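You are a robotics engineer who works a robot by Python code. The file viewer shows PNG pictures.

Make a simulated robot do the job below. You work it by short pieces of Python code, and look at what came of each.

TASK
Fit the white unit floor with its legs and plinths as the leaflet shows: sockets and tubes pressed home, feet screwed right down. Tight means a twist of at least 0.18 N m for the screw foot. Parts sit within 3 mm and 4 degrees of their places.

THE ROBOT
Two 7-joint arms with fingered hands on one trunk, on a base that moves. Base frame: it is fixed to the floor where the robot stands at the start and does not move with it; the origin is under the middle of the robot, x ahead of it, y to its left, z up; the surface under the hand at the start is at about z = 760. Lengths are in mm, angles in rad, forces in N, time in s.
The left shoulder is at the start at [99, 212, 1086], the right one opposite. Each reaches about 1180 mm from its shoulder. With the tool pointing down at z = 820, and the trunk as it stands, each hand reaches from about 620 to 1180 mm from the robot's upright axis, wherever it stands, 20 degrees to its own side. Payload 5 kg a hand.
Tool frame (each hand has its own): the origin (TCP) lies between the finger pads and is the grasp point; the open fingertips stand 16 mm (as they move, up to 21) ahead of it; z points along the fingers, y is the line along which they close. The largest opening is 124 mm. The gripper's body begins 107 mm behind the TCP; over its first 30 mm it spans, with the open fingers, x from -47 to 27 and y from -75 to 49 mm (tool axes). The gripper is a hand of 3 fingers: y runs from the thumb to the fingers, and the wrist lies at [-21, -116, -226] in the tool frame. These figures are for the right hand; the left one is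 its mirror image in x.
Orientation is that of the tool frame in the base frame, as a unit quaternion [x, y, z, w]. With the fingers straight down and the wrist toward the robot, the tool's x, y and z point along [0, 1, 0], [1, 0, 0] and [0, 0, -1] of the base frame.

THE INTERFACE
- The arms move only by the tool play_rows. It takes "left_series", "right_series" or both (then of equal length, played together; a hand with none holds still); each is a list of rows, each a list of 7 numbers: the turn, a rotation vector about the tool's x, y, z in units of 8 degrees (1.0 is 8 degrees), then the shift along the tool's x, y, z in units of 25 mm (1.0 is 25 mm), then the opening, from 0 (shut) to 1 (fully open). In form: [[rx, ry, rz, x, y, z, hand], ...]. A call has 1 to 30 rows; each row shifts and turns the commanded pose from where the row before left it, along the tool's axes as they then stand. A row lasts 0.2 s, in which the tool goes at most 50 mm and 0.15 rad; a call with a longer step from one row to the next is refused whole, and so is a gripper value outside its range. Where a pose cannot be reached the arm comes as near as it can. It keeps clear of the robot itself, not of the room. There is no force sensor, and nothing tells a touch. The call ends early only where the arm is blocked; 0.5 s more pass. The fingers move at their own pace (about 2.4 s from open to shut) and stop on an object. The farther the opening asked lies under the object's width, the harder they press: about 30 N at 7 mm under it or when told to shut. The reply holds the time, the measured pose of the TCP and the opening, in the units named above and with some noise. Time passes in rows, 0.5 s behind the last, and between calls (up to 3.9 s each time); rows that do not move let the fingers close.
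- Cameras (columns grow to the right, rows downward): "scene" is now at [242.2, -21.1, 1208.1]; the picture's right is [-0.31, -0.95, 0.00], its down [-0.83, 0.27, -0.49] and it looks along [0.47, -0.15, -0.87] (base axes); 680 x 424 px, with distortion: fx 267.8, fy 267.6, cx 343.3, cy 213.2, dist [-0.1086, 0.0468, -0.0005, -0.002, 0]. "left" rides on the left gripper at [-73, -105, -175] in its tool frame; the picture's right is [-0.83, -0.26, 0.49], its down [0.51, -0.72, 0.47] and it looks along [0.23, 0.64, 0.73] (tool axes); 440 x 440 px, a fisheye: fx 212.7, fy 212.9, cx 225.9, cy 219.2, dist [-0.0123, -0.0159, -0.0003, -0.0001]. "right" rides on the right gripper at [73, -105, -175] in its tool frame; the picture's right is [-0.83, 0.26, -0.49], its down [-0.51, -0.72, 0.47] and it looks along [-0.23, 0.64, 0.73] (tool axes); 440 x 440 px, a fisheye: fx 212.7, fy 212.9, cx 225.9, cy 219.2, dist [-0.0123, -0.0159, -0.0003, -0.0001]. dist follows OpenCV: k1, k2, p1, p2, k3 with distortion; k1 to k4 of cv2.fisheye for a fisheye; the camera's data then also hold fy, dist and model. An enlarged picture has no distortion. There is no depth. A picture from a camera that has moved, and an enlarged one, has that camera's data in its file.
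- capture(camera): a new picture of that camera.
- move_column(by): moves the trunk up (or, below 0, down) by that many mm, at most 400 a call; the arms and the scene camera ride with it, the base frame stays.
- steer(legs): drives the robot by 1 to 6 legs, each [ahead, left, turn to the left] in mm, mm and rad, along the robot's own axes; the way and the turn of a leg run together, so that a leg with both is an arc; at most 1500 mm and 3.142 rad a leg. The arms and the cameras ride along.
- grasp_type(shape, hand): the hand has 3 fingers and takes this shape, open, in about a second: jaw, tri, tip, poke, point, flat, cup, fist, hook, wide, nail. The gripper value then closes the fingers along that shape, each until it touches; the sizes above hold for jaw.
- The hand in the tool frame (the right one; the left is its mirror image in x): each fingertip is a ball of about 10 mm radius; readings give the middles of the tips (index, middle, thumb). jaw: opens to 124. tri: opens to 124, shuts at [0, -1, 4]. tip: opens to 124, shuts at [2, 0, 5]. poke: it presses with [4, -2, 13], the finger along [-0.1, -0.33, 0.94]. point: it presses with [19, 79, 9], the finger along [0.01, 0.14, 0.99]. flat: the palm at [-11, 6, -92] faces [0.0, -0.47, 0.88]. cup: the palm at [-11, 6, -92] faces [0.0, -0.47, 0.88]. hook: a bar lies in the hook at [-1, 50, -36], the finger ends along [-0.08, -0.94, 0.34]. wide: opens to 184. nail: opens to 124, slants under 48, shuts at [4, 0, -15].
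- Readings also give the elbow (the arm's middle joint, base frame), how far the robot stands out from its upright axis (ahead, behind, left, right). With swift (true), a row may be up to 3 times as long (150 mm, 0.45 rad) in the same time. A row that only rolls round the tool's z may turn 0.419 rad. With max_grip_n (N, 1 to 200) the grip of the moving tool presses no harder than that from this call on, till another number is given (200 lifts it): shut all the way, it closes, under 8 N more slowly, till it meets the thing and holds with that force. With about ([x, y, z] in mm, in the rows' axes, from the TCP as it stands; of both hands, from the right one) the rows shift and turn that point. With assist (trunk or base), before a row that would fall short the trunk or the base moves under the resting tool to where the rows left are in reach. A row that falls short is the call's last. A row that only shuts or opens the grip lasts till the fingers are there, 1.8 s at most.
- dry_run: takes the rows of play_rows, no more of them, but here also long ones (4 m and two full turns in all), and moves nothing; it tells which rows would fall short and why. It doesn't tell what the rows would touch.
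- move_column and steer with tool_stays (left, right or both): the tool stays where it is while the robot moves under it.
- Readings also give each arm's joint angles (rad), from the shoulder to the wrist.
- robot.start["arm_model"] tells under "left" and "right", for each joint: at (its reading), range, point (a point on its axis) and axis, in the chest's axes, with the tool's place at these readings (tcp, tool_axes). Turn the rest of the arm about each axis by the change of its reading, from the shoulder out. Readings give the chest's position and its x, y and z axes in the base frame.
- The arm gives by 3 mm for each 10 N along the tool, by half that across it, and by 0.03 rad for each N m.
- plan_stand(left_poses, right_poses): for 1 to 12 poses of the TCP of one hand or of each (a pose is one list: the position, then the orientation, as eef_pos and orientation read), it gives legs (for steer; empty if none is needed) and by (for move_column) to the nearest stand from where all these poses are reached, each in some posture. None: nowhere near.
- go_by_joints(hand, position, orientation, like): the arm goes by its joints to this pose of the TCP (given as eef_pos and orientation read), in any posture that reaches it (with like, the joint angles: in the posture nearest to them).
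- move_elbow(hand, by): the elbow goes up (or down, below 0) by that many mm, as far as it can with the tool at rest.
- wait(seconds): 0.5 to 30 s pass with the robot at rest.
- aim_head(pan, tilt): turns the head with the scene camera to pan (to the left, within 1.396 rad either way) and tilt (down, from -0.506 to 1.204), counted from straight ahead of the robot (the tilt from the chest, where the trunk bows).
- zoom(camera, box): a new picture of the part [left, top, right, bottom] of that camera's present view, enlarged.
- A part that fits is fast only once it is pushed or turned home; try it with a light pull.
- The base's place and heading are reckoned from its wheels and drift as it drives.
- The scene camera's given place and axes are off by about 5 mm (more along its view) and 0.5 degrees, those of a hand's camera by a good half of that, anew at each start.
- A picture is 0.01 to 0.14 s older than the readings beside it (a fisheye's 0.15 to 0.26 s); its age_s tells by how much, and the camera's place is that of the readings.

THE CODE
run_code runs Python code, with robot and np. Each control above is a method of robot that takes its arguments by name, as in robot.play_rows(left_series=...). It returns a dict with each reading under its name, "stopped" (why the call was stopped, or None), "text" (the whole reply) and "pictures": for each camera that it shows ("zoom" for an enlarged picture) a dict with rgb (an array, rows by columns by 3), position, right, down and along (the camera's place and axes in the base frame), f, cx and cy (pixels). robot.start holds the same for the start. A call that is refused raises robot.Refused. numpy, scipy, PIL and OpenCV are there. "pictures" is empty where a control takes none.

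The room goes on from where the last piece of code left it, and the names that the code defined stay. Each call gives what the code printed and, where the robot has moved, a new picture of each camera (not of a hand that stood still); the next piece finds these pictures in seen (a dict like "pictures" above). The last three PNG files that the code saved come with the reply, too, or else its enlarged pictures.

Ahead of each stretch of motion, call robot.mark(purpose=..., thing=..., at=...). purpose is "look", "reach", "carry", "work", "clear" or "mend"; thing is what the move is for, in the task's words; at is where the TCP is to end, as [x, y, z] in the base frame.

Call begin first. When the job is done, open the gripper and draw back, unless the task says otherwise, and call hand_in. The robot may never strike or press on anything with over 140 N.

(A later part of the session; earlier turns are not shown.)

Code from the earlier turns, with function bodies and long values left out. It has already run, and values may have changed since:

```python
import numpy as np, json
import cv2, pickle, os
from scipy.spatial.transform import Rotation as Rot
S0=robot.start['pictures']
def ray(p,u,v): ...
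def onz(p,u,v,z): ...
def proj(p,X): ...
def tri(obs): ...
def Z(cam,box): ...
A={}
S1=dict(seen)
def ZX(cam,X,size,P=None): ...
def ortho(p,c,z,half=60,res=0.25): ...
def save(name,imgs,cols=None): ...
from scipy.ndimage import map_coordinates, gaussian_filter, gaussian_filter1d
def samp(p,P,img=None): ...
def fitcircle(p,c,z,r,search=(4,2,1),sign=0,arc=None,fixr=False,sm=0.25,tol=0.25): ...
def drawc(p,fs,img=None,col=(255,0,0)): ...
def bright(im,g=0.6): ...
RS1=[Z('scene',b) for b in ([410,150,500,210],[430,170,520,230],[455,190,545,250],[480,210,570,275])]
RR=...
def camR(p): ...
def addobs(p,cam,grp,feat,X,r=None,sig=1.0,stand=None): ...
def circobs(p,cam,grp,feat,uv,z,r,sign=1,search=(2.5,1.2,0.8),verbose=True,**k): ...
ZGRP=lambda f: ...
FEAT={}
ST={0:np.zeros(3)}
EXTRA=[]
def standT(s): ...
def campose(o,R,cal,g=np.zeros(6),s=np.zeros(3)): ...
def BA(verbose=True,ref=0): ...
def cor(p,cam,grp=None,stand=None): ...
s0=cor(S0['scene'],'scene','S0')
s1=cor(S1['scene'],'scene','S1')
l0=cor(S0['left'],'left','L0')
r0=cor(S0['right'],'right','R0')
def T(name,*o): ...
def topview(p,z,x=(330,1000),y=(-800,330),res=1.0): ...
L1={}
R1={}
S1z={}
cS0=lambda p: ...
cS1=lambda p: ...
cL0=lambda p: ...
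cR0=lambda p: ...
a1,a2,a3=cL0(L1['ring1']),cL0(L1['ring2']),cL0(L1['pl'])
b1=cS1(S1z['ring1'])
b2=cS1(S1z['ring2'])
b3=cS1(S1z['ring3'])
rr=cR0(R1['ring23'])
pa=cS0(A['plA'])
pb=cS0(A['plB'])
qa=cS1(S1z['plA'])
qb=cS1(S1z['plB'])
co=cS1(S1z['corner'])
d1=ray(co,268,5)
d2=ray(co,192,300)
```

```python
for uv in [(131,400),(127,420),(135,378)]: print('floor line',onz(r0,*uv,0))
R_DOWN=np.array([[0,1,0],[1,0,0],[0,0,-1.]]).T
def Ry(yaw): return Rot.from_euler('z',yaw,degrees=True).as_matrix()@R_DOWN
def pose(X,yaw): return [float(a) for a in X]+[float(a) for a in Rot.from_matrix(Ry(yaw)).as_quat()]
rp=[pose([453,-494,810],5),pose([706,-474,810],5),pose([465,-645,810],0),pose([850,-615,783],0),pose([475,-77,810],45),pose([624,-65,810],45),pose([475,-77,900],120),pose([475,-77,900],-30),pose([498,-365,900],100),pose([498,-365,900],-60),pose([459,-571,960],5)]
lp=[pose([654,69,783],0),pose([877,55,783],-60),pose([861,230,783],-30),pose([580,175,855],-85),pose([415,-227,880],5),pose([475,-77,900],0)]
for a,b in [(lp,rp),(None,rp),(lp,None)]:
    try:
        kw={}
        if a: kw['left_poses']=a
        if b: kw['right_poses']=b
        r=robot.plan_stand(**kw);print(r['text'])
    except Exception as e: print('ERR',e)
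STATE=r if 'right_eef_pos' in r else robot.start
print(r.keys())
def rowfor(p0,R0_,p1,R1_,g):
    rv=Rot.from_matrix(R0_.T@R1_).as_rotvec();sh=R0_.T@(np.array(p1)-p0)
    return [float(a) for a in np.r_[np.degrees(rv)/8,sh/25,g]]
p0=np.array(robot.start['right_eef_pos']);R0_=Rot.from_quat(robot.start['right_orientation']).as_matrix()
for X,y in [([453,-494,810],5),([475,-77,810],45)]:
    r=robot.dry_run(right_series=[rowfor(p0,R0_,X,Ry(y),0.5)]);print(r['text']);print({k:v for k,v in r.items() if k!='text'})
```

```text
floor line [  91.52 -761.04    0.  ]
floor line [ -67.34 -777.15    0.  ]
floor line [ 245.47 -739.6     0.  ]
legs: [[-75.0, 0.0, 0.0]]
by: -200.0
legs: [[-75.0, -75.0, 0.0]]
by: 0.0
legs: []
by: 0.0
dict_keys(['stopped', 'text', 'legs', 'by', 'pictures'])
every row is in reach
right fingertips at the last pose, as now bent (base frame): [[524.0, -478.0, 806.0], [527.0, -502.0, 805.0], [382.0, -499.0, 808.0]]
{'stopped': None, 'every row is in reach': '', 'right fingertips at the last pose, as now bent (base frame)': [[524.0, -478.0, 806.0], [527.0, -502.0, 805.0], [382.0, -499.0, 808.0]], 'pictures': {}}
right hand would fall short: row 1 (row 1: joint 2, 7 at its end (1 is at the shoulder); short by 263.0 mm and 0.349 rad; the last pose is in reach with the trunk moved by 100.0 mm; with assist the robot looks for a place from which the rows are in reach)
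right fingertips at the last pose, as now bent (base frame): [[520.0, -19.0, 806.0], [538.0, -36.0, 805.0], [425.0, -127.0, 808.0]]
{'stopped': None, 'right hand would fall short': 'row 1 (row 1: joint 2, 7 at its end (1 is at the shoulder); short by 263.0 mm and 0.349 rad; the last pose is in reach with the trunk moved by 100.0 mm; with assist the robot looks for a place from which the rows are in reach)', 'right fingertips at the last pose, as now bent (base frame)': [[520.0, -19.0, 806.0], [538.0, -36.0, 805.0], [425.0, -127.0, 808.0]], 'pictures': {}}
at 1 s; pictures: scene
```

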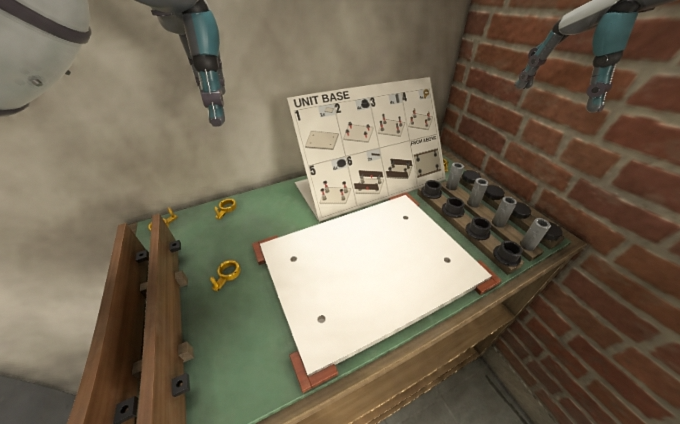

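```python
for uv in [(478,262),(530,345),(505,305)]: print('floor line',onz(s0,*uv,0))
AM=robot.start['arm_model']
def rodr(a,t):
    K=np.array([[0,-a[2],a[1]],[a[2],0,-a[0]],[-a[1],a[0],0]]);return np.eye(3)+np.sin(t)*K+(1-np.cos(t))*K@K
ARM={h:dict(q0=np.array(AM[h]['at']),lo=np.array(AM[h]['range'])[:,0],hi=np.array(AM[h]['range'])[:,1],P=np.array(AM[h]['point']),
   A=np.array(AM[h]['axis'])/np.linalg.norm(AM[h]['axis'],axis=1,keepdims=True),tcp=np.array(AM[h]['tcp']),Rt=Rot.from_matrix(np.array(AM[h]['tool_axes']).T).as_matrix()) for h in ('left','right')}
def chest_of(r): return np.array(r['chest position'],float),Rot.from_matrix(np.array(r['chest axes']).T).as_matrix()
def fk(h,q,ch):
    a=ARM[h];R=ch[1].copy();t=ch[0].copy();pts=[];ax=[]
    for i in range(7):
        pts.append(R@a['P'][i]+t);ax.append(R@a['A'][i])
        Ri=rodr(a['A'][i],q[i]-a['q0'][i]);t=t+R@(a['P'][i]-Ri@a['P'][i]);R=R@Ri
    return R@a['tcp']+t,R@a['Rt'],np.array(pts),np.array(ax)
def ik(h,X,Rd,q,ch,it=60,null=0.15):
    a=ARM[h];q=np.clip(np.array(q,float),a['lo'],a['hi']);mid=(a['lo']+a['hi'])/2;hr=(a['hi']-a['lo'])/2
    for k in range(it):
        p,R,P,Ax=fk(h,q,ch);e=np.r_[(X-p)/300,Rot.from_matrix(Rd@R.T).as_rotvec()]
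        J=np.r_[np.cross(Ax,p-P).T/300,Ax.T]
        Ji=J.T@np.linalg.inv(J@J.T+1e-3*np.eye(6))
        s=(q-mid)/hr;g=-(s**5)/hr
        dq=Ji@e+(null if k<it-8 else 0)*(np.eye(7)-Ji@J)@g
        m=np.abs(dq).max()
        q=np.clip(q+dq*min(1,0.3/max(m,1e-9)),a['lo'],a['hi'])
        if m<1e-4: break
    p,R,P,Ax=fk(h,q,ch);err=np.linalg.norm(X-p)+300*np.linalg.norm(Rot.from_matrix(Rd@R.T).as_rotvec())
    return q,err,np.minimum(q-a['lo'],a['hi']-q).min(),P
ch0=chest_of(robot.start)
for h in ('left','right'):
    p,R,P,Ax=fk(h,robot.start[h+'_joint angles'],ch0);print(h,p,P[3],P[5],R.T@(P[5]-p))
def chest(x,y,z,pitch,yaw=0): return np.array([x,y,z],float),Rot.from_euler('ZY',[yaw,pitch],degrees=True).as_matrix()
rng=np.random.default_rng(1)
def allik(h,X,Rd,ch,n=14):
    out=[]
    for _ in range(n):
        q=rng.uniform(ARM[h]['lo'],ARM[h]['hi'])*0.8
        q,e,m,P=ik(h,np.array(X,float),Rd,q,ch,it=120,null=0.4)
        if e<2 and not any(np.abs(q-o[0]).max()<0.3 for o in out): out.append((q,m,P[3]))
    return sorted(out,key=lambda o:-o[1])
for nm,ch in dict(now=ch0,back=chest(83-180,0,1097,36),up=chest(10,0,1350,5)).items():
    print(nm)
    for X,y in [([453,-494,810],5),([475,-77,810],45),([850,-615,783],0)]:
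        for o in allik('right',X,Ry(y),ch)[:3]: print('  ',X,y,o[0],'margin %.2f'%o[1],o[2])
```

```text
floor line [ 418.71 -767.26    0.  ]
floor line [  17.07 -787.06    0.  ]
floor line [ 197.61 -778.64   -0.  ]
left [ 716.76   -0.13 1099.85] [ 547.73  380.52 1072.16] [ 600.97   20.89 1325.31] [  21.32 -115.79 -225.44]
right [ 576.34 -594.28 1090.62] [  65.97 -490.9  1474.65] [ 460.45 -615.73 1316.  ] [ -21.39 -115.71 -225.48]
now
   [453, -494, 810] 5 [ 2.59 -0.09  1.96  2.41  2.01  1.53  0.69] margin 0.10 [ 548.22 -201.14 1253.8 ]
   [453, -494, 810] 5 [-0.24  0.98  1.    2.41  1.2  -1.24  0.23] margin 0.10 [ -74.76 -625.39  914.43]
   [453, -494, 810] 5 [ 2.51 -0.12  1.91  2.41 -1.1  -1.62 -2.41] margin 0.10 [ 559.39 -186.9  1218.35]
   [850, -615, 783] 0 [ 1.8   1.2  -1.18  1.33  1.35 -0.92  0.13] margin 1.09 [ 291.44 -646.78 1019.7 ]
   [850, -615, 783] 0 [-0.49  2.02  0.72  1.33  1.8  -0.55  0.13] margin 0.54 [ 318.18 -632.33 1160.81]
   [850, -615, 783] 0 [ 2.28 -0.02  1.85  1.33  2.09  1.2   1.65] margin 0.38 [ 577.51 -235.28 1112.78]
back
   [453, -494, 810] 5 [ 0.16  1.44  0.43  2.08  1.19 -1.    0.44] margin 0.43 [ -72.51 -688.11 1029.01]
   [453, -494, 810] 5 [ 0.92  1.68 -0.48  2.08  1.24 -0.77  0.55] margin 0.43 [ -61.21 -689.   1130.02]
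   [453, -494, 810] 5 [ 1.67  1.62 -1.17  2.08  1.23 -0.86  0.51] margin 0.43 [ -67.22 -691.24 1093.33]
   [475, -77, 810] 45 [ 1.71  0.89 -1.12  2.17  1.1  -1.2   0.43] margin 0.34 [ 215.32 -562.75  946.43]
   [475, -77, 810] 45 [ 2.07  0.94 -1.54  2.17 -1.99  0.98 -2.6 ] margin 0.34 [ 226.69 -577.98 1046.76]
   [475, -77, 810] 45 [-0.57  2.29  1.01  2.17  1.18 -0.66  0.73] margin 0.28 [ 239.37 -553.22 1190.34]
   [850, -615, 783] 0 [2.12 0.35 1.71 0.26 1.92 0.97 2.37] margin 0.23 [ 354.28 -410.41 1047.79]
   [850, -615, 783] 0 [ 1.98  0.54 -0.45  0.26  0.84 -1.02 -0.49] margin 0.23 [ 335.21 -442.88 1024.6 ]
   [850, -615, 783] 0 [ 2.06  0.58 -1.18  0.23 -1.63  0.93  2.68] margin 0.20 [ 335.12 -446.53 1039.88]
up
   [453, -494, 810] 5 [-0.34  0.6   0.39  2.05  0.77 -1.11 -0.12] margin 0.47 [ -99.14 -493.64  982.12]
   [453, -494, 810] 5 [-0.18  1.6  -0.54  2.05  0.29 -0.42  1.27] margin 0.46 [  58.3  -690.48 1335.44]
   [453, -494, 810] 5 [ 0.31  1.59 -1.02  2.05  0.32 -0.43  1.23] margin 0.46 [  53.23 -690.6  1330.54]
   [475, -77, 810] 45 [ 0.15  0.6  -0.55  2.17  0.56 -1.2  -0.01] margin 0.34 [  86.55 -464.72  944.55]
   [475, -77, 810] 45 [ 0.7   0.92 -1.26  2.17  0.54 -0.91  0.53] margin 0.34 [ 222.3  -571.57 1095.88]
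   [475, -77, 810] 45 [ 0.94  0.94 -1.54  2.18 -2.65  0.83 -2.44] margin 0.22 [ 263.9  -578.21 1145.43]
   [850, -615, 783] 0 [ 1.01  0.79 -1.02  0.69  1.41 -0.65 -0.28] margin 0.66 [ 327.14 -530.48 1147.64]
   [850, -615, 783] 0 [ 0.92  0.74 -0.7   0.69  1.19 -0.74 -0.32] margin 0.66 [ 322.8  -515.35 1119.73]
   [850, -615, 783] 0 [ 0.83  0.54 -0.03  0.69  0.7  -0.92 -0.5 ] margin 0.66 [ 333.99 -456.29 1069.12]
at 1 s; pictures: none, as the robot has not moved
```

```python
def yawrange(h,X,ch,y0=45,q0=None):
    q0=q0 if q0 is not None else [0.6,0.8,-0.8,2.0,0.7,-1.0,0.2]
    q,e,m,P=ik(h,np.array(X,float),Ry(y0),q0,ch,it=150,null=0.4)
    if e>2: return None
    out=[]
    for sgn in (-1,1):
        qq=q.copy();y=y0
        while abs(y-y0)<220:
            q2,e,m,P=ik(h,np.array(X,float),Ry(y+5*sgn),qq,ch,it=40)
            if e>2 or m<0.03 or np.abs(q2-qq).max()>0.7: break
            qq=q2;y+=5*sgn
        out.append(y)
    return out
for nm,ch in {'+150':chest(55,0,1247,20),'+200':chest(40,0,1297,14),'+280':chest(10,0,1377,3),'+200b':chest(83,0,1297,36)}.items():
    print(nm,[yawrange('right',[*FEAT[k][:2],885],ch) for k in ('h1','h2','h3','h4')],
       [ '%.2f'%(allik('right',X,Ry(y),ch,5) or [(0,-1)])[0][1] for X,y in [([850,-615,783],0),([475,-77,960],60),([459,-571,960],0)]])
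```

```text
+150 [[-80, 245], [45, 265], [-115, 215], [-5, 230]] ['1.08', '0.03', '0.28']
+200 [[-80, 245], [-55, 265], [-115, 210], [-100, 230]] ['0.94', '0.09', '0.32']
+280 [[-90, 235], [-30, 265], [-120, 205], [-105, 225]] ['0.56', '0.23', '0.43']
+200b [[-75, 250], [45, 45], [-110, 220], [-5, 235]] ['1.11', '-1.00', '0.26']
at 1 s; pictures: none, as the robot has not moved
```

```python
robot.mark(purpose='reach',thing='socket',at=[706,-474,870])
r=robot.move_column(by=260,tool_stays='right')
print(r['text']);STATE=r
```

```text
clock: 5.8
left_eef_pos: [716.7, -0.7, 1360.0]
left_orientation: [0.707, 0.707, -0.002, 0.0]
left_width: 123.8
left_shape: jaw
left_fingertips: [[-8.8, 71.1, 4.0], [16.8, 70.8, 5.1], [-0.1, -72.2, 1.2]]
left_joint angles: [1.648, 0.339, -0.841, 1.744, 0.836, -1.981, 0.958]
left_elbow: [487.0, 347.7, 1304.8]
right_eef_pos: [575.6, -594.1, 1090.8]
right_orientation: [0.707, 0.707, -0.001, -0.001]
right_width: 123.7
right_shape: jaw
right_fingertips: [[8.9, 70.8, 3.5], [-16.2, 72.3, 5.5], [-0.4, -72.0, 1.5]]
right_joint angles: [-0.098, 2.314, -0.436, 1.904, -0.426, 0.063, 2.658]
right_elbow: [158.9, -574.3, 1637.2]
trunk travel left (down, up): [-535.0, 28.0]
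robot x, y, heading: [0.9, 7.0, -0.0]
stands out: [813.0, 260.0, 434.0, 710.0]
chest position: [7.7, 0.1, 1357.4]
chest axes: [[0.9734, 0.0001, -0.229], [-0.0001, 1.0, 0.0], [0.229, 0.0, 0.9734]]
head pan, tilt: [-0.379, 0.721]
at 6 s; pictures: scene, left
```

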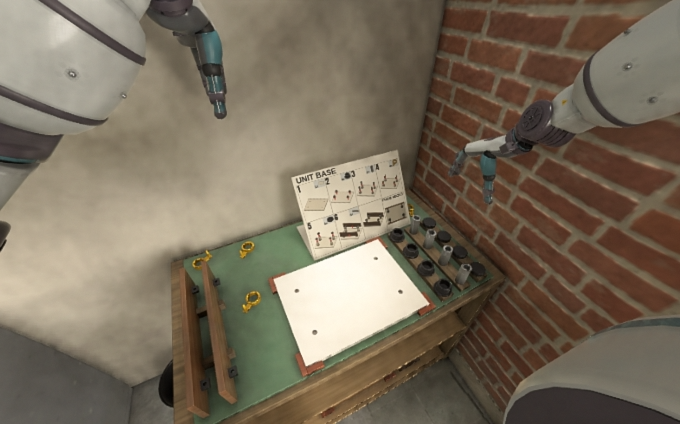

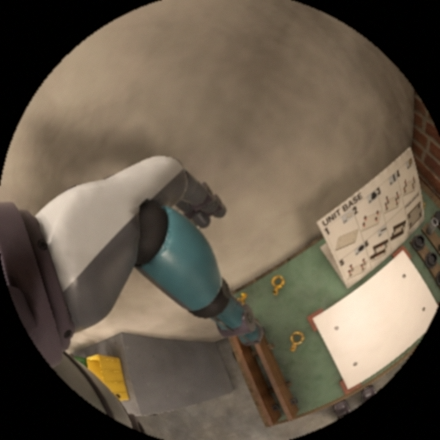

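```python
RAD={'h':7.3,'s':16.1,'t':10.2}
def cur(cam):
    return robot.capture(camera=cam)['pictures'][cam]
def ZC(cam,X,mm,P=None):
    """enlargement about 3D point X, about mm wide; returns corrected picture"""
    p=cor(P if P is not None else cur(cam),cam)
    u,v=proj(p,X);H,W=p['rgb'].shape[:2]
    rg=np.linalg.norm(np.array(X)-p['position'])
    h=max(mm/rg*p['f'],H/6.0);w=h*W/H
    if not(0<u<W and 0<v<H) or (cam!='scene' and np.hypot(u-220,v-220)>200): return None
    l=min(max(u-w/2,0),W-w); t=min(max(v-h/2,0),H-h)
    return cor(Z(cam,[l,t,l+w,t+h]),cam)
def crop(p,X,mm,img=None,size=240):
    img=bright(p['rgb']) if img is None else img
    u,v=proj(p,X);a=np.linalg.norm(proj(p,np.array(X)+p['right']*mm/2)-[u,v])
    M=np.array([[2*a/size,0,u-a],[0,2*a/size,v-a]])
    return cv2.warpAffine(np.ascontiguousarray(img),M,(size,size),flags=cv2.INTER_LINEAR|cv2.WARP_INVERSE_MAP)
def observe(cam,grp,feats,search=(3,1.2,0.8),mininl=0.6,show=None):
    P=cur(cam);ims=[]
    for f in feats:
        X=FEAT[f];r=RAD[f[0]]
        p=ZC(cam,X,4*r+20,P)
        if p is None: print(cam,f,'out of view');continue
        try: ft=fitcircle(p,X,X[2],r,search=search,sign=1)
        except Exception as e: print(cam,f,'fail');continue
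        ok=ft['inl']>=mininl
        print(cam,grp,f,'d',(ft['c']-X)[:2],'r %.2f inl %.2f'%(ft['r'],ft['inl']),'' if ok else 'REJ')
        if ok: addobs(p,cam,grp,f,ft['c'],ft['r'],sig=1.0 if f[0]=='h' else 1.6)
        ims.append(crop(p,X,3.6*r+6,drawc(p,ft,bright(p['rgb']),(255,0,0) if ok else (0,0,255))))
    if show is not None: show+=ims
    return ims
ims=[]
observe('scene','S2',['h1','h2','h3','h4','s1','s2','s3','s4','t1','t2','t3','t4'],show=ims,search=(4,1.5,0.8))
observe('left','L1',['h1','h2','h3','h4'],show=ims,search=(5,1.5,0.8))
observe('right','R1',['h3','h4','s1','s2','t1','t2'],show=ims)
save('a.png',ims,6)
BA()
print(cur('scene')['position'])
```

```text
scene S2 h1 d [ 0.49 -0.25] r 7.18 inl 1.00 
scene S2 h2 d [ 0.22 -0.25] r 7.21 inl 1.00 
scene S2 h3 d [ 0.45 -0.61] r 7.09 inl 0.98 
scene S2 h4 d [ 0.2  -0.56] r 7.19 inl 1.00 
scene S2 s1 d [ 0.43 -0.61] r 15.96 inl 0.92 
scene S2 s2 d [-0.14 -0.67] r 16.00 inl 0.88 
scene S2 s3 d [-0.04 -0.58] r 16.07 inl 0.89 
scene S2 s4 d [-0.17 -0.71] r 16.08 inl 0.78 
scene S2 t1 d [ 0.41 -1.07] r 9.93 inl 0.80 
scene S2 t2 d [ 0.38 -1.19] r 9.95 inl 0.79 
scene S2 t3 d [ 0.45 -1.08] r 10.04 inl 0.82 
scene S2 t4 d [ 0.18 -1.2 ] r 10.13 inl 0.93 
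left L1 h1 d [-2.05 -0.01] r 7.30 inl 1.00 
left L1 h2 d [-2.37  0.16] r 6.70 inl 0.55 REJ
left L1 h3 d [-1.94 -1.14] r 6.46 inl 0.47 REJ
left h4 out of view
right R1 h3 d [-1.3  -1.75] r 7.05 inl 1.00 
right R1 h4 d [-1.09 -1.84] r 6.94 inl 0.97 
right R1 s1 d [-1.65 -1.36] r 16.42 inl 0.75 
right R1 s2 d [-0.98 -1.49] r 17.28 inl 0.94 
right R1 t1 d [-1.19 -1.04] r 10.25 inl 0.86 
right R1 t2 d [-1.09 -1.3 ] r 10.47 inl 0.74 
cost 20.6 n 56 rms 0.13 hole r 7.25
scene [-0.96  1.22 -4.85] [-0.22  0.1   0.25]
left [ 0.08 -0.88  3.06] [ 0.24 -0.32 -0.2 ]
right [-0.66  1.21 -0.39] [ 0.08 -0.2   0.03]
h1 [625.26 -64.69 790.67] sd [1.92 1.91 1.78]
h2 [475.78 -76.36 790.64] sd [1.74 1.88 1.78]
h3 [ 648.07 -353.7   790.64] sd [1.88 2.02 1.78]
h4 [ 498.46 -365.36  790.66] sd [1.71 1.97 1.77]
s1 [ 707.65 -474.45  819.63] sd [1.98 2.07 1.78]
s2 [ 623.3  -481.12  819.62] sd [1.86 2.02 1.77]
s3 [ 538.37 -487.7   819.62] sd [1.77 1.99 1.77]
s4 [ 453.53 -494.29  819.61] sd [1.69 1.98 1.76]
t1 [ 713.75 -552.06  858.86] sd [2.02 2.1  1.77]
t2 [ 629.02 -558.73  858.82] sd [1.9  2.05 1.76]
t3 [ 544.15 -565.32  858.81] sd [1.81 2.02 1.76]
t4 [ 459.42 -571.72  858.85] sd [1.73 2.   1.76]
worst [('scene', 'S2', 's2', np.float64(0.36)), ('right', 'R0', 's2', np.float64(0.35)), ('right', 'R0', 's1', np.float64(0.28)), ('right', 'R1', 's1', np.float64(0.24)), ('scene', 'S2', 's3', np.float64(0.2)), ('right', 'R0', 's3', np.float64(0.2))]
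grp max (np.float64(0.39331438820199127), ('right', 'R0')) (np.float64(0.04977597886754047), ('right', 'R1'))
[ 145.4  -32.1 1524.1]
at 6 s; pictures: a.png
```

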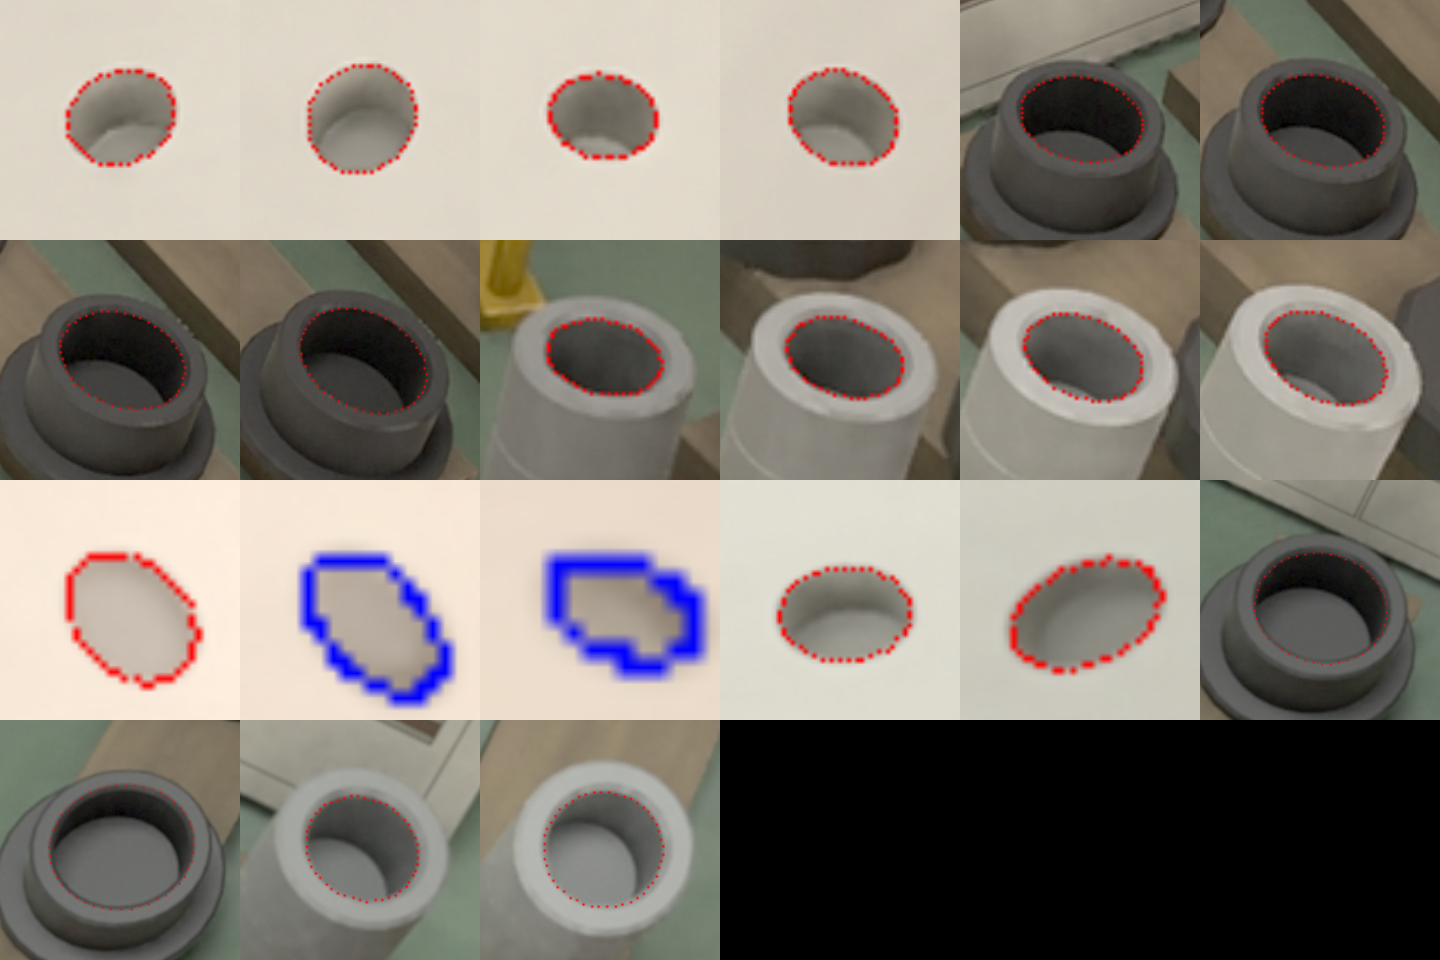

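```python
GSIG=dict(scene=(0.4,0.0007),left=(0.7,0.0015),right=(0.7,0.0015))
def dist_c(F):
    out=[]
    for a,b,d in [('h1','h2',150),('h3','h4',150),('h1','h3',290),('h2','h4',290)]: out.append((np.linalg.norm(F[a]-F[b])-d)/0.15)
    return np.array(out)
EXTRA[:]=[dist_c]
BA(verbose='h')
def circ(c,z,r): return dict(c=np.array([c[0],c[1],z]),r=r)
def scanz(p,c,r,zs,arc=None):
    """edge strength of a circle of radius r about axis c, over z"""
    img=gaussian_filter(p['rgb'].astype(float),(0.7,0.7,0))
    th=np.radians(np.arange(*(arc or (0,360)),3.));out=[]
    for z in zs:
        P=lambda rr:np.stack([c[0]+rr*np.cos(th),c[1]+rr*np.sin(th),np.full(len(th),z)],-1)
        out.append(np.nanmean(np.abs(np.log(samp(p,P(r+0.25),img)+12)-np.log(samp(p,P(r-0.25),img)+12))))
    return np.array(out)
def rzmap(p,c,rs,zs,arc=None):
    M=np.array([scanz(p,c,r,zs,arc) for r in rs]).T[::-1]
    return M
def peaks(M,rs,zs,n=8):
    from scipy.ndimage import maximum_filter
    m=(M==maximum_filter(M,5));idx=np.argwhere(m);idx=idx[np.argsort(-M[m])][:n]
    return [(round(rs[j],1),round(zs[::-1][i],1),round(M[i,j],3)) for i,j in idx]
rs=np.arange(14,30,0.25);zs=np.arange(786,824,0.5)
for p,k in [(cS0(A['s4']),'s4'),(cS0(A['s3']),'s3'),(cS1(RS1[2]),'s3'),(cR0(RR[1]),'s1')]:
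    M=rzmap(p,FEAT[k],rs,zs);print(k,[tuple(map(float,a)) for a in peaks(M,rs,zs)])
```

```text
cost 18.9 n 56 rms 0.13 hole r 7.25
scene [-0.88  1.17 -4.94] [-0.22  0.1   0.24]
left [-0.08 -1.26  3.34] [ 0.19 -0.28 -0.2 ]
right [-0.58  1.29 -0.49] [ 0.08 -0.18  0.01]
h1 [625.18 -64.85 790.65] sd [1.75 1.98 1.65]
h2 [475.65 -76.54 790.65] sd [1.74 1.94 1.65]
h3 [ 648.02 -353.94  790.64] sd [1.66 2.   1.65]
h4 [ 498.44 -365.64  790.65] sd [1.66 1.93 1.64]
worst [('scene', 'S2', 's2', np.float64(0.36)), ('right', 'R0', 's2', np.float64(0.33)), ('right', 'R0', 's1', np.float64(0.29)), ('right', 'R1', 's1', np.float64(0.22)), ('scene', 'S2', 's3', np.float64(0.21)), ('right', 'R0', 's3', np.float64(0.2))]
grp max (np.float64(0.5370861473564277), ('right', 'R0')) (np.float64(0.0515503779728063), ('right', 'R1'))
s4 [(16.0, 820.0, 0.307), (22.0, 820.0, 0.156), (28.8, 797.0, 0.149), (18.8, 822.5, 0.142), (29.2, 793.5, 0.128), (22.0, 798.0, 0.122), (19.2, 795.5, 0.102), (19.0, 817.5, 0.098)]
s3 [(16.0, 819.5, 0.363), (28.8, 793.0, 0.174), (22.0, 820.0, 0.165), (19.0, 822.5, 0.16), (28.8, 796.5, 0.149), (22.0, 798.0, 0.132), (19.5, 795.5, 0.114), (26.5, 790.5, 0.114)]
s3 [(16.0, 819.5, 0.358), (17.2, 821.0, 0.189), (29.2, 793.5, 0.164), (29.0, 796.5, 0.161), (18.8, 822.5, 0.14), (22.0, 819.5, 0.136), (19.5, 795.5, 0.133), (14.0, 821.5, 0.129)]
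s1 [(16.5, 819.0, 0.233), (19.2, 793.0, 0.228), (15.8, 800.5, 0.212), (17.2, 821.0, 0.208), (29.2, 795.5, 0.208), (14.0, 803.5, 0.206), (22.0, 799.5, 0.179), (24.2, 804.5, 0.164)]
at 6 s; pictures: none, as the robot has not moved
```

```python
S2=cor(cur('scene'),'scene','S2');R1p=cor(cur('right'),'right','R1');L1p=cor(cur('left'),'left','L1')
s0=cS0(S0['scene']);s1=cS1(S1['scene']);r0=cR0(S0['right']);l0=cL0(S0['left'])
def ncc(pa,pb,P):
    a=samp(pa,P).mean(-1);b=samp(pb,P).mean(-1)
    m=np.isfinite(a)&np.isfinite(b);a=np.nan_to_num(a,nan=np.nanmean(a));b=np.nan_to_num(b,nan=np.nanmean(b))
    a=a-gaussian_filter(a,8);b=b-gaussian_filter(b,8)
    return (a*b)[m].sum()/np.sqrt((a*a)[m].sum()*(b*b)[m].sum())
for xr,zr in [((150,400),(700,1000)),((400,650),(880,1080)),((700,950),(900,1100))]:
    GX,GZ=np.meshgrid(np.arange(*xr,4.),np.arange(*zr,4.));xm=np.mean(xr)
    sc=[(ncc(s1,S2,np.stack([GX,y+0.078*(GX-xm),GZ],-1)),y) for y in np.arange(-830,-700,2.)]
    print('brick',xm,max(sc))
for yr,zr in [((-100,200),(830,1050)),((-600,-200),(1100,1300))]:
    GY,GZ=np.meshgrid(np.arange(*yr,4.),np.arange(*zr,4.));ym=np.mean(yr)
    sc=[(ncc(s1,S2,np.stack([x-0.078*(GY-ym),GY,GZ],-1)),x) for x in np.arange(900,1060,2.)]
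    print('back',ym,max(sc))
def linedist(p,u,v,a,b):
    d=ray(p,u,v);e=(b-a)/np.linalg.norm(b-a);n=np.cross(d,e);n/=np.linalg.norm(n)
    s=np.linalg.lstsq(np.c_[d,-e],a-p['position'],rcond=None)[0]
    return round(float((a-p['position'])@n),1),round(float(s[1]),1)
ch=chest_of(STATE);p_,R_,P,Ax=fk('right',STATE['right_joint angles'],ch);print(p_,P)
for uv in [(672,1),(679,120),(590,62),(600,126),(540,100),(545,146)]: print(uv,linedist(S2,*uv,P[5],P[3]))
zz=[Z('scene',[440,90,580,215]),Z('scene',[130,0,290,130])]
save('a.png',[bright(z['rgb'],0.75) for z in zz],2)
```

```text
brick 275.0 (np.float64(0.974182284509999), np.float64(-772.0))
brick 525.0 (np.float64(0.822529735211346), np.float64(-762.0))
brick 825.0 (np.float64(0.6496936379586825), np.float64(-754.0))
back 50.0 (np.float64(0.26381649278533925), np.float64(900.0))
back -400.0 (np.float64(0.3228720586955221), np.float64(900.0))
[ 575.23 -593.9  1089.67] [[  27.18 -127.9  1352.82]
 [  27.19 -211.6  1352.82]
 [  58.52 -317.33 1444.73]
 [ 159.   -574.17 1638.07]
 [ 266.39 -606.63 1544.84]
 [ 459.77 -615.41 1315.27]
 [ 492.79 -615.4  1271.35]]
(672, 1) (75.4, 195.1)
(679, 120) (-73.5, 163.6)
(590, 62) (64.2, 111.9)
(600, 126) (-41.8, 83.9)
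(540, 100) (51.9, 13.2)
(545, 146) (-39.6, -21.9)
at 6 s; pictures: a.png
```

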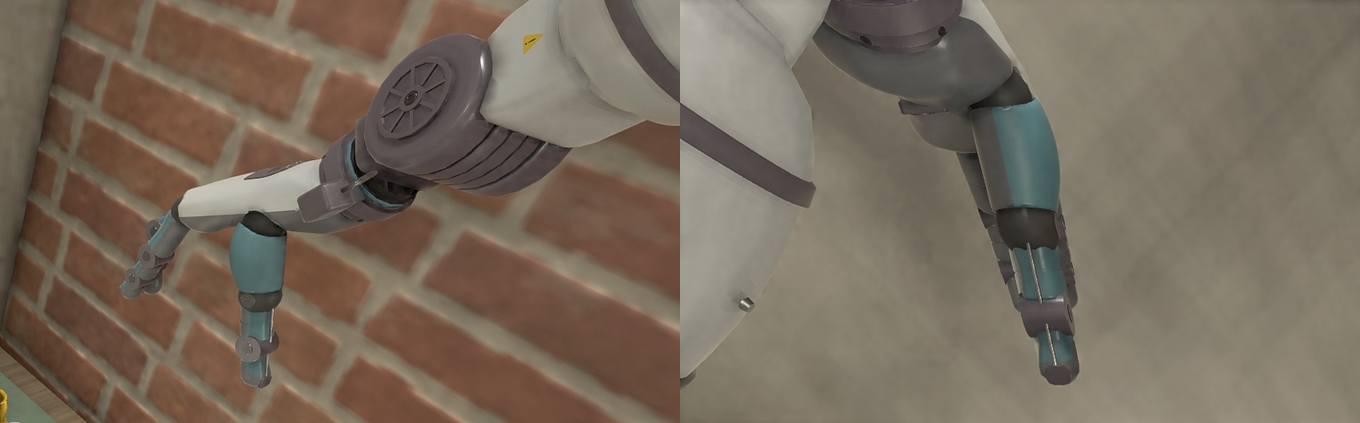

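```python
for uv in [(0,222),(125,267),(132,372),(0,402)]: print('grey',onz(s0,*uv,0))
TH=np.arctan2(11.69,149.55);U=np.array([np.cos(TH),np.sin(TH),0]);V=np.array([-np.sin(TH),np.cos(TH),0]);EZ=np.array([0,0,1.])
def wallgap(P): P=np.atleast_2d(P);return P[:,1]-(-785+0.042*P[:,0])
def armspheres(h,q,ch):
    p,R,P,Ax=fk(h,q,ch);S=[]
    for t in np.linspace(0,1,5): S.append((P[1]*(1-t)+P[3]*t,100))
    S.append((P[4],100))
    for t,r in [(0.25,90),(0.5,75),(0.75,62),(1,62)]: S.append((P[4]*(1-t)+P[5]*t,r))
    m=1 if h=='right' else -1
    for c,r in [((-21,-70,-165),48),((-12,-25,-120),42),((-5,25,-95),36),((0,-55,-85),28),((-4,60,-45),30),((0,-70,-35),18),((-4,70,0),24),((0,-72,2),12),((73,-105,-175),25)]:
        S.append((p+R@(np.array(c)*[m,1,1]),r))
    return np.array([s[0] for s in S]),np.array([s[1] for s in S]),p
chs=(ch[0]+[0,70,0],ch[1])
qn=np.array(STATE['right_joint angles']);pn=fk('right',qn,chs)[0]
def swivels(h,X,Rd,ch,q0):
    q,e,m,P=ik(h,np.array(X,float),Rd,q0,ch,it=150,null=0.4);out=[q]
    for sg in (1,-1):
        qq=q.copy();prev=None
        for _ in range(25):
            p,R,P,Ax=fk(h,qq,ch);J=np.r_[np.cross(Ax,p-P).T/300,Ax.T];n=np.linalg.svd(J)[2][-1]
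            if prev is None: n=n*sg*np.sign(n[2])
            elif n@prev<0: n=-n
            prev=n;qq,e,m,P=ik(h,np.array(X,float),Rd,qq+0.15*n,ch,it=10,null=0)
            if e>2 or m<0.1: break
            out.append(qq)
    return out
res=[]
for X in ([707,-474,900],[453,-494,900],[600,-474,1000]):
  for yaw in (5,35):
    best=[]
    for q in swivels('right',X,Ry(yaw),chs,[0.3,0.6,-0.1,1.5,0.9,-1.0,-0.1]):
        if q[1]>1.4: continue
        dev=0;wg=1e9;zmin=1e9;e=(np.array(X)-pn);e=e/np.linalg.norm(e)
        for t in np.linspace(0,1,21):
            C,r_,p=armspheres('right',qn*(1-t)+q*t,chs);dev=max(dev,np.linalg.norm(np.cross(p-pn,e)));wg=min(wg,(wallgap(C)-r_).min());zmin=min(zmin,p[2])
        best.append((round(dev),round(wg),round(zmin),q))
    best.sort(key=lambda b:b[0]);print(X,yaw,best[0],'\n     ',best[len(best)//3])
```

```text
grey [1405.24 1505.19    0.  ]
grey [933.31 874.13   0.  ]
grey [449.7  816.72   0.  ]
grey [ 518.05 1239.14    0.  ]
[707, -474, 900] 5 (168, 36, 900, array([ 0.64,  1.07, -0.44,  1.54,  1.04, -0.93,  0.12])) 
      (196, 28, 900, array([ 0.53,  0.66,  0.11,  1.54,  0.75, -1.28, -0.19]))
[707, -474, 900] 35 (227, -23, 900, array([ 0.72,  1.01, -0.42,  1.35,  1.45, -1.07, -0.68])) 
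      (255, -47, 880, array([ 1.33,  1.22, -1.42,  1.35,  1.92, -0.71, -0.73]))
[453, -494, 900] 5 (93, 63, 900, array([ 0.17,  0.3 ,  0.75,  2.04,  0.7 , -1.63, -0.53])) 
      (106, 62, 900, array([-0.21,  0.74,  0.55,  2.04,  0.97, -1.19, -0.13]))
[453, -494, 900] 35 (98, 62, 900, array([-0.27,  0.96,  0.5 ,  1.88,  1.43, -1.14, -0.7 ])) 
      (102, 62, 900, array([-0.51,  1.17,  0.51,  1.88,  1.6 , -0.87, -0.68]))
[600, -474, 1000] 5 (89, 62, 1000, array([ 0.16,  1.34, -0.03,  1.88,  1.16, -0.93,  0.28])) 
      (127, 62, 1000, array([ 0.27,  0.91,  0.24,  1.88,  0.95, -1.34,  0.03]))
[600, -474, 1000] 35 (119, 48, 999, array([ 0.36,  1.34, -0.2 ,  1.72,  1.64, -0.97, -0.52])) 
      (130, 52, 1000, array([ 0.32,  1.13,  0.05,  1.72,  1.46, -1.2 , -0.53]))
at 6 s; pictures: none, as the robot has not moved
```

```python
for z in (0,300,600): print(z,'S2',onz(S2,132,385,z),onz(S2,130,420,z),'L1',onz(L1p,225,343,z),onz(L1p,236,391,z),onz(L1p,150,412,z),'S0',onz(s0,125,267,z),onz(s0,132,372,z),onz(s0,0,402,z))
T('black',(S2,168,390),(L1p,240,385))
X=np.array([453,-494,925.])
for like in ([-0.21,0.74,0.55,2.04,0.97,-1.19,-0.13],[0.1,0.8,0.1,2.04,0.9,-1.1,0.1]):
    q,e,m,P=ik('right',X,Ry(5),like,chs,null=0);print(q,P[3])
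    for t in np.linspace(0,1,9):
        qq=qn*(1-t)+q*t;C,r_,p=armspheres('right',qq,chs);R=fk('right',qq,chs)[1]
        print('  ',p,R[:,2],round((wallgap(C)-r_).min()),round((C[:,2]-r_).min()))
save('a.png',[cv2.resize(bright(L1p['rgb'],0.7),None,fx=2,fy=2,interpolation=cv2.INTER_CUBIC)])
```

```text
0 S2 [904.84 839.91   0.  ] [744.84 816.99   0.  ] L1 [860.16 764.72   0.  ] [438.21 795.42   0.  ] [ 266.53 1866.68    0.  ] S0 [933.31 874.13   0.  ] [449.7  816.72   0.  ] [ 518.05 1239.14    0.  ]
300 S2 [754.83 669.03 300.  ] [626.27 650.61 300.  ] L1 [812.45 601.09 300.  ] [473.02 625.78 300.  ] [ 334.92 1487.55  300.  ] S0 [761.45 652.99 300.  ] [397.57 609.78 300.  ] [449.   927.63 300.  ]
600 S2 [604.82 498.15 600.  ] [507.71 484.24 600.  ] L1 [764.75 437.46 600.  ] [507.83 456.15 600.  ] [ 403.3  1108.41  600.  ] S0 [589.6  431.84 600.  ] [345.44 402.85 600.  ] [379.95 616.12 600.  ]
black [536.71 390.46 637.13] [14.38 14.38]
[-0.21  0.77  0.58  2.06  0.99 -1.23 -0.11] [ -88.   -487.3  1040.69]
   [ 575.23 -523.9  1089.67] [-0.  0. -1.] 137 1066
   [ 622.83 -482.35 1072.53] [ 0.21  0.04 -0.98] 109 1044
   [ 655.7  -466.45 1068.81] [ 0.37  0.03 -0.93] 88 1028
   [ 668.58 -473.12 1064.58] [ 0.44 -0.04 -0.89] 67 1019
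   [ 658.85 -492.1  1050.48] [ 0.43 -0.12 -0.9 ] 63 1005
   [ 627.58 -510.71 1024.35] [ 0.34 -0.16 -0.93] 75 985
   [ 579.02 -519.11  990.32] [ 0.21 -0.15 -0.97] 102 960
   [ 519.   -513.17  955.28] [ 0.08 -0.09 -0.99] 129 935
   [ 453. -494.  925.] [ 0. -0. -1.] 164 901
[-0.34  0.9   0.57  2.06  1.04 -1.09 -0.01] [-100.44 -527.86 1098.44]
   [ 575.23 -523.9  1089.67] [-0.  0. -1.] 137 1066
   [ 616.81 -480.11 1066.25] [ 0.17  0.05 -0.98] 112 1039
   [ 645.37 -459.37 1055.08] [ 0.31  0.05 -0.95] 93 1018
   [ 656.83 -459.59 1045.18] [ 0.39 -0.   -0.92] 71 1003
   [ 648.53 -472.98 1029.24] [ 0.38 -0.07 -0.92] 62 988
   [ 620.47 -489.46 1005.39] [ 0.31 -0.11 -0.94] 68 968
   [ 575.44 -500.63  976.62] [ 0.2  -0.11 -0.97] 86 948
   [ 517.99 -502.19  948.24] [ 0.08 -0.07 -0.99] 111 928
   [ 453. -494.  925.] [-0. -0. -1.] 135 901
at 6 s; pictures: a.png
```

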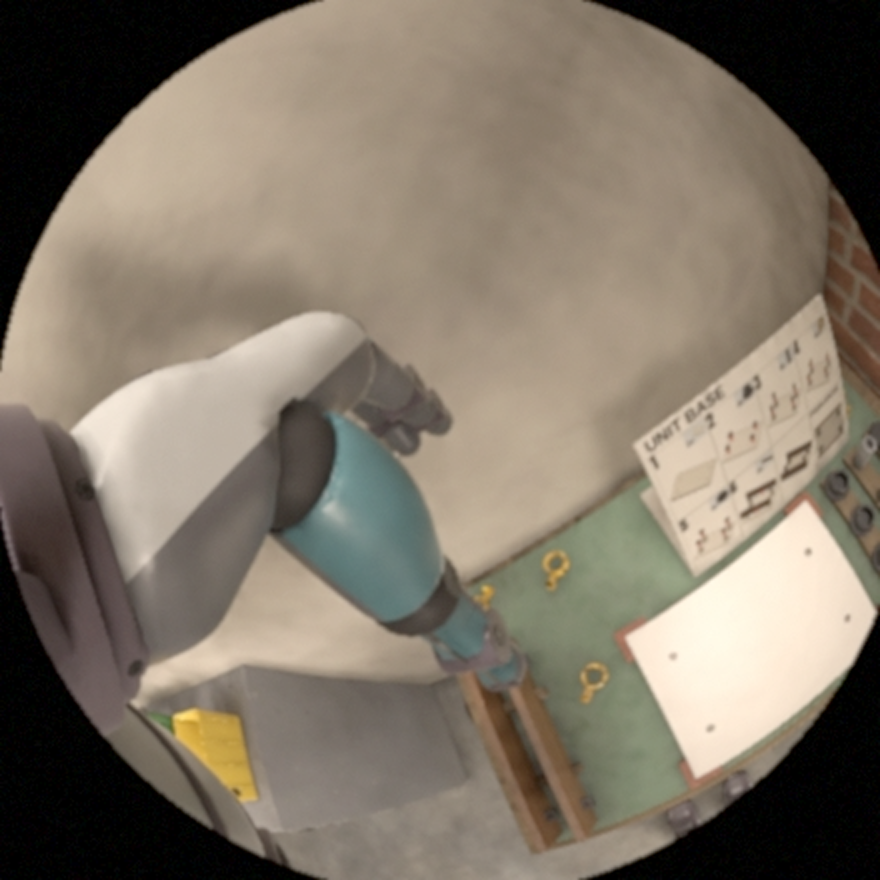

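```python
robot.mark(purpose='reach',thing='socket',at=[453,-494,925])
r=robot.steer(legs=[[0,70,0]]);STATE=r;print(r['text'])
STAND=1;ST[1]=np.zeros(3)
ims=[]
observe('scene','S3',['h1','h2','h3','h4'],show=ims,search=(6,2,0.8))
save('a.png',ims,6)
```

```text
clock: 7.5
left_eef_pos: [716.5, 69.0, 1361.2]
left_orientation: [0.707, 0.707, -0.002, 0.001]
left_width: 123.8
left_shape: jaw
left_fingertips: [[-8.8, 71.1, 4.0], [16.8, 70.8, 5.1], [-0.1, -72.2, 1.2]]
left_joint angles: [1.649, 0.339, -0.84, 1.744, 0.836, -1.981, 0.96]
left_elbow: [485.2, 413.7, 1302.7]
right_eef_pos: [576.7, -525.4, 1090.8]
right_orientation: [0.707, 0.707, -0.001, 0.0]
right_width: 123.7
right_shape: jaw
right_fingertips: [[8.9, 70.8, 3.5], [-16.2, 72.3, 5.5], [-0.4, -72.0, 1.5]]
right_joint angles: [-0.096, 2.316, -0.436, 1.904, -0.426, 0.063, 2.658]
right_elbow: [158.5, -506.2, 1635.1]
trunk travel left (down, up): [-535.0, 28.0]
robot x, y, heading: [0.3, 65.9, -0.001]
stands out: [812.0, 260.0, 436.0, 709.0]
chest position: [8.5, 68.5, 1357.0]
chest axes: [[0.9734, 0.0005, -0.229], [-0.0008, 1.0, -0.0011], [0.229, 0.0013, 0.9734]]
head pan, tilt: [-0.379, 0.721]
scene S3 h1 d [-0.08 -1.71] r 7.16 inl 1.00 
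scene S3 h2 d [ 0.   -1.59] r 7.21 inl 1.00 
scene S3 h3 d [ 0.08 -1.54] r 7.09 inl 1.00 
scene S3 h4 d [ 0.08 -1.62] r 7.16 inl 0.97
at 8 s; pictures: scene, right, left, a.png
```

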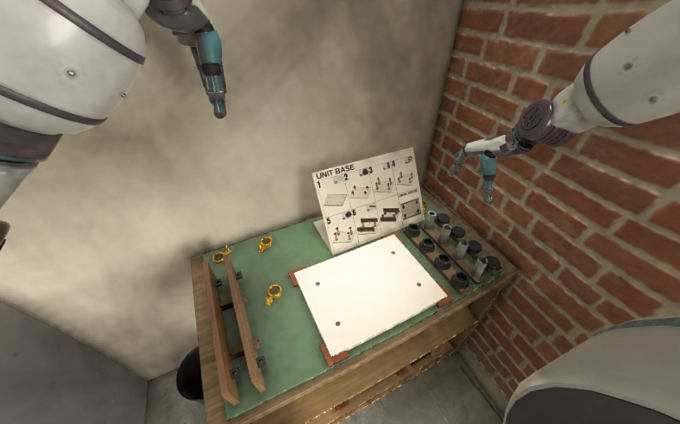

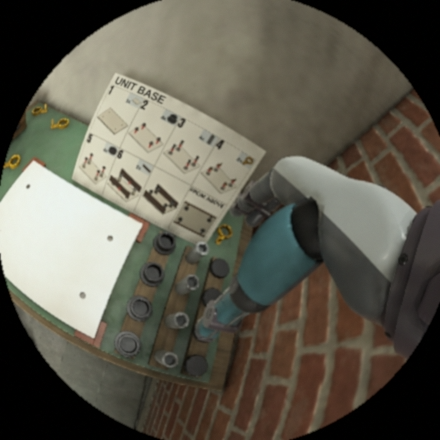

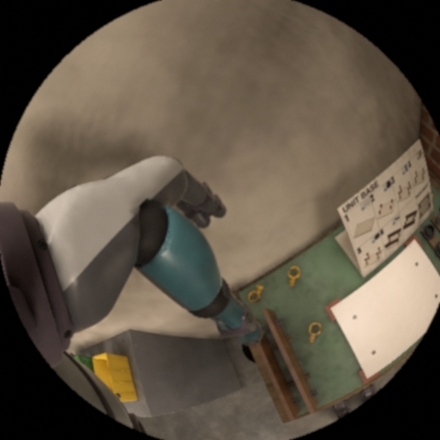

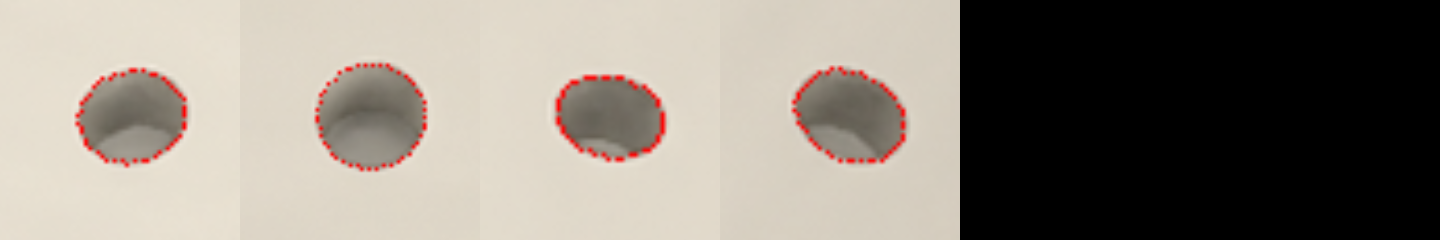

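```python
ims=[]
observe('scene','S3',['s1','s4','t1','t4'],show=ims)
observe('right','R2',['h3','h4','t1'],show=ims,search=(5,1.5,0.8))
ST[0]=np.array([0,-1.6,0]);BA(ref=1,verbose='hs')
robot.mark(purpose='reach',thing='socket',at=[453,-496,816])
X=np.r_[FEAT['s4'][:2],925.]
r=robot.go_by_joints(hand='right',position=[float(a) for a in X],orientation=pose(X,4.5)[3:],like=[-0.21,0.77,0.58,2.06,0.99,-1.23,-0.11])
STATE=r;print(r['text']);print(X)
```

```text
scene S3 s1 d [ 0.01 -1.66] r 15.99 inl 0.88 
scene S3 s4 d [-0.01 -1.61] r 16.07 inl 0.89 
scene S3 t1 d [-0.02 -1.51] r 9.95 inl 0.62 
scene S3 t4 d [ 0.15 -1.94] r 10.09 inl 0.86 
right R2 h3 d [1.38 0.38] r 7.17 inl 1.00 
right R2 h4 d [1.06 0.09] r 7.14 inl 1.00 
right R2 t1 d [2.07 0.21] r 10.30 inl 0.97 
cost 23.2 n 67 rms 0.13 hole r 7.23
scene [-1.04  1.16 -5.  ] [-0.22  0.08  0.25]
left [-0.26 -1.19  3.5 ] [ 0.2  -0.28 -0.19]
right [-0.36  1.44 -0.18] [ 0.05 -0.21  0.04]
stand 0 [ 0.3  -1.38] 0.04034755672787239
h1 [625.65 -65.52 790.63] sd [1.84 2.08 1.64]
h2 [476.12 -77.29 790.61] sd [1.82 2.02 1.65]
h3 [ 648.67 -354.58  790.6 ] sd [1.78 2.1  1.65]
h4 [ 499.08 -366.36  790.61] sd [1.77 2.02 1.64]
s1 [ 708.39 -475.33  819.54] sd [1.88 2.13 1.73]
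s2 [ 624.02 -482.08  819.53] sd [1.86 2.06 1.73]
s3 [ 539.09 -488.74  819.53] sd [1.85 2.01 1.72]
s4 [ 454.22 -495.41  819.52] sd [1.85 1.99 1.72]
worst [('scene', 'S2', 's2', np.float64(0.35)), ('right', 'R0', 's2', np.float64(0.33)), ('right', 'R0', 's1', np.float64(0.3)), ('right', 'R2', 't1', np.float64(0.25)), ('right', 'R1', 's1', np.float64(0.24)), ('scene', 'S2', 's3', np.float64(0.2))]
grp max (np.float64(0.65121629961632), ('right', 'R1')) (np.float64(0.05579250222394297), ('right', 'R1'))
clock: 13.4
left_eef_pos: [715.9, 67.4, 1361.2]
left_orientation: [0.707, 0.707, -0.002, 0.001]
left_width: 123.8
left_shape: jaw
left_fingertips: [[-8.8, 71.1, 4.0], [16.8, 70.8, 5.1], [-0.1, -72.2, 1.2]]
left_joint angles: [1.649, 0.339, -0.84, 1.744, 0.836, -1.983, 0.958]
left_elbow: [484.5, 413.4, 1306.4]
right_eef_pos: [453.3, -495.8, 925.5]
right_orientation: [0.678, 0.735, 0.0, 0.001]
right_width: 123.8
right_shape: jaw
right_fingertips: [[8.9, 70.8, 3.5], [-16.2, 72.3, 5.5], [-0.4, -72.0, 1.5]]
right_joint angles: [-0.218, 0.773, 0.579, 2.07, 0.983, -1.223, -0.091]
right_elbow: [-89.4, -494.5, 1046.1]
trunk travel left (down, up): [-535.0, 28.0]
robot x, y, heading: [0.3, 65.9, -0.001]
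stands out: [812.0, 260.0, 434.0, 668.0]
chest position: [6.9, 65.9, 1356.5]
chest axes: [[0.9733, 0.0005, -0.2297], [-0.0005, 1.0, 0.0], [0.2297, 0.0001, 0.9733]]
head pan, tilt: [-0.379, 0.721]
[ 454.22 -495.41  925.  ]
at 13 s; pictures: scene, right, 117_zoom.png, 118_zoom.png, 119_zoom.png
```

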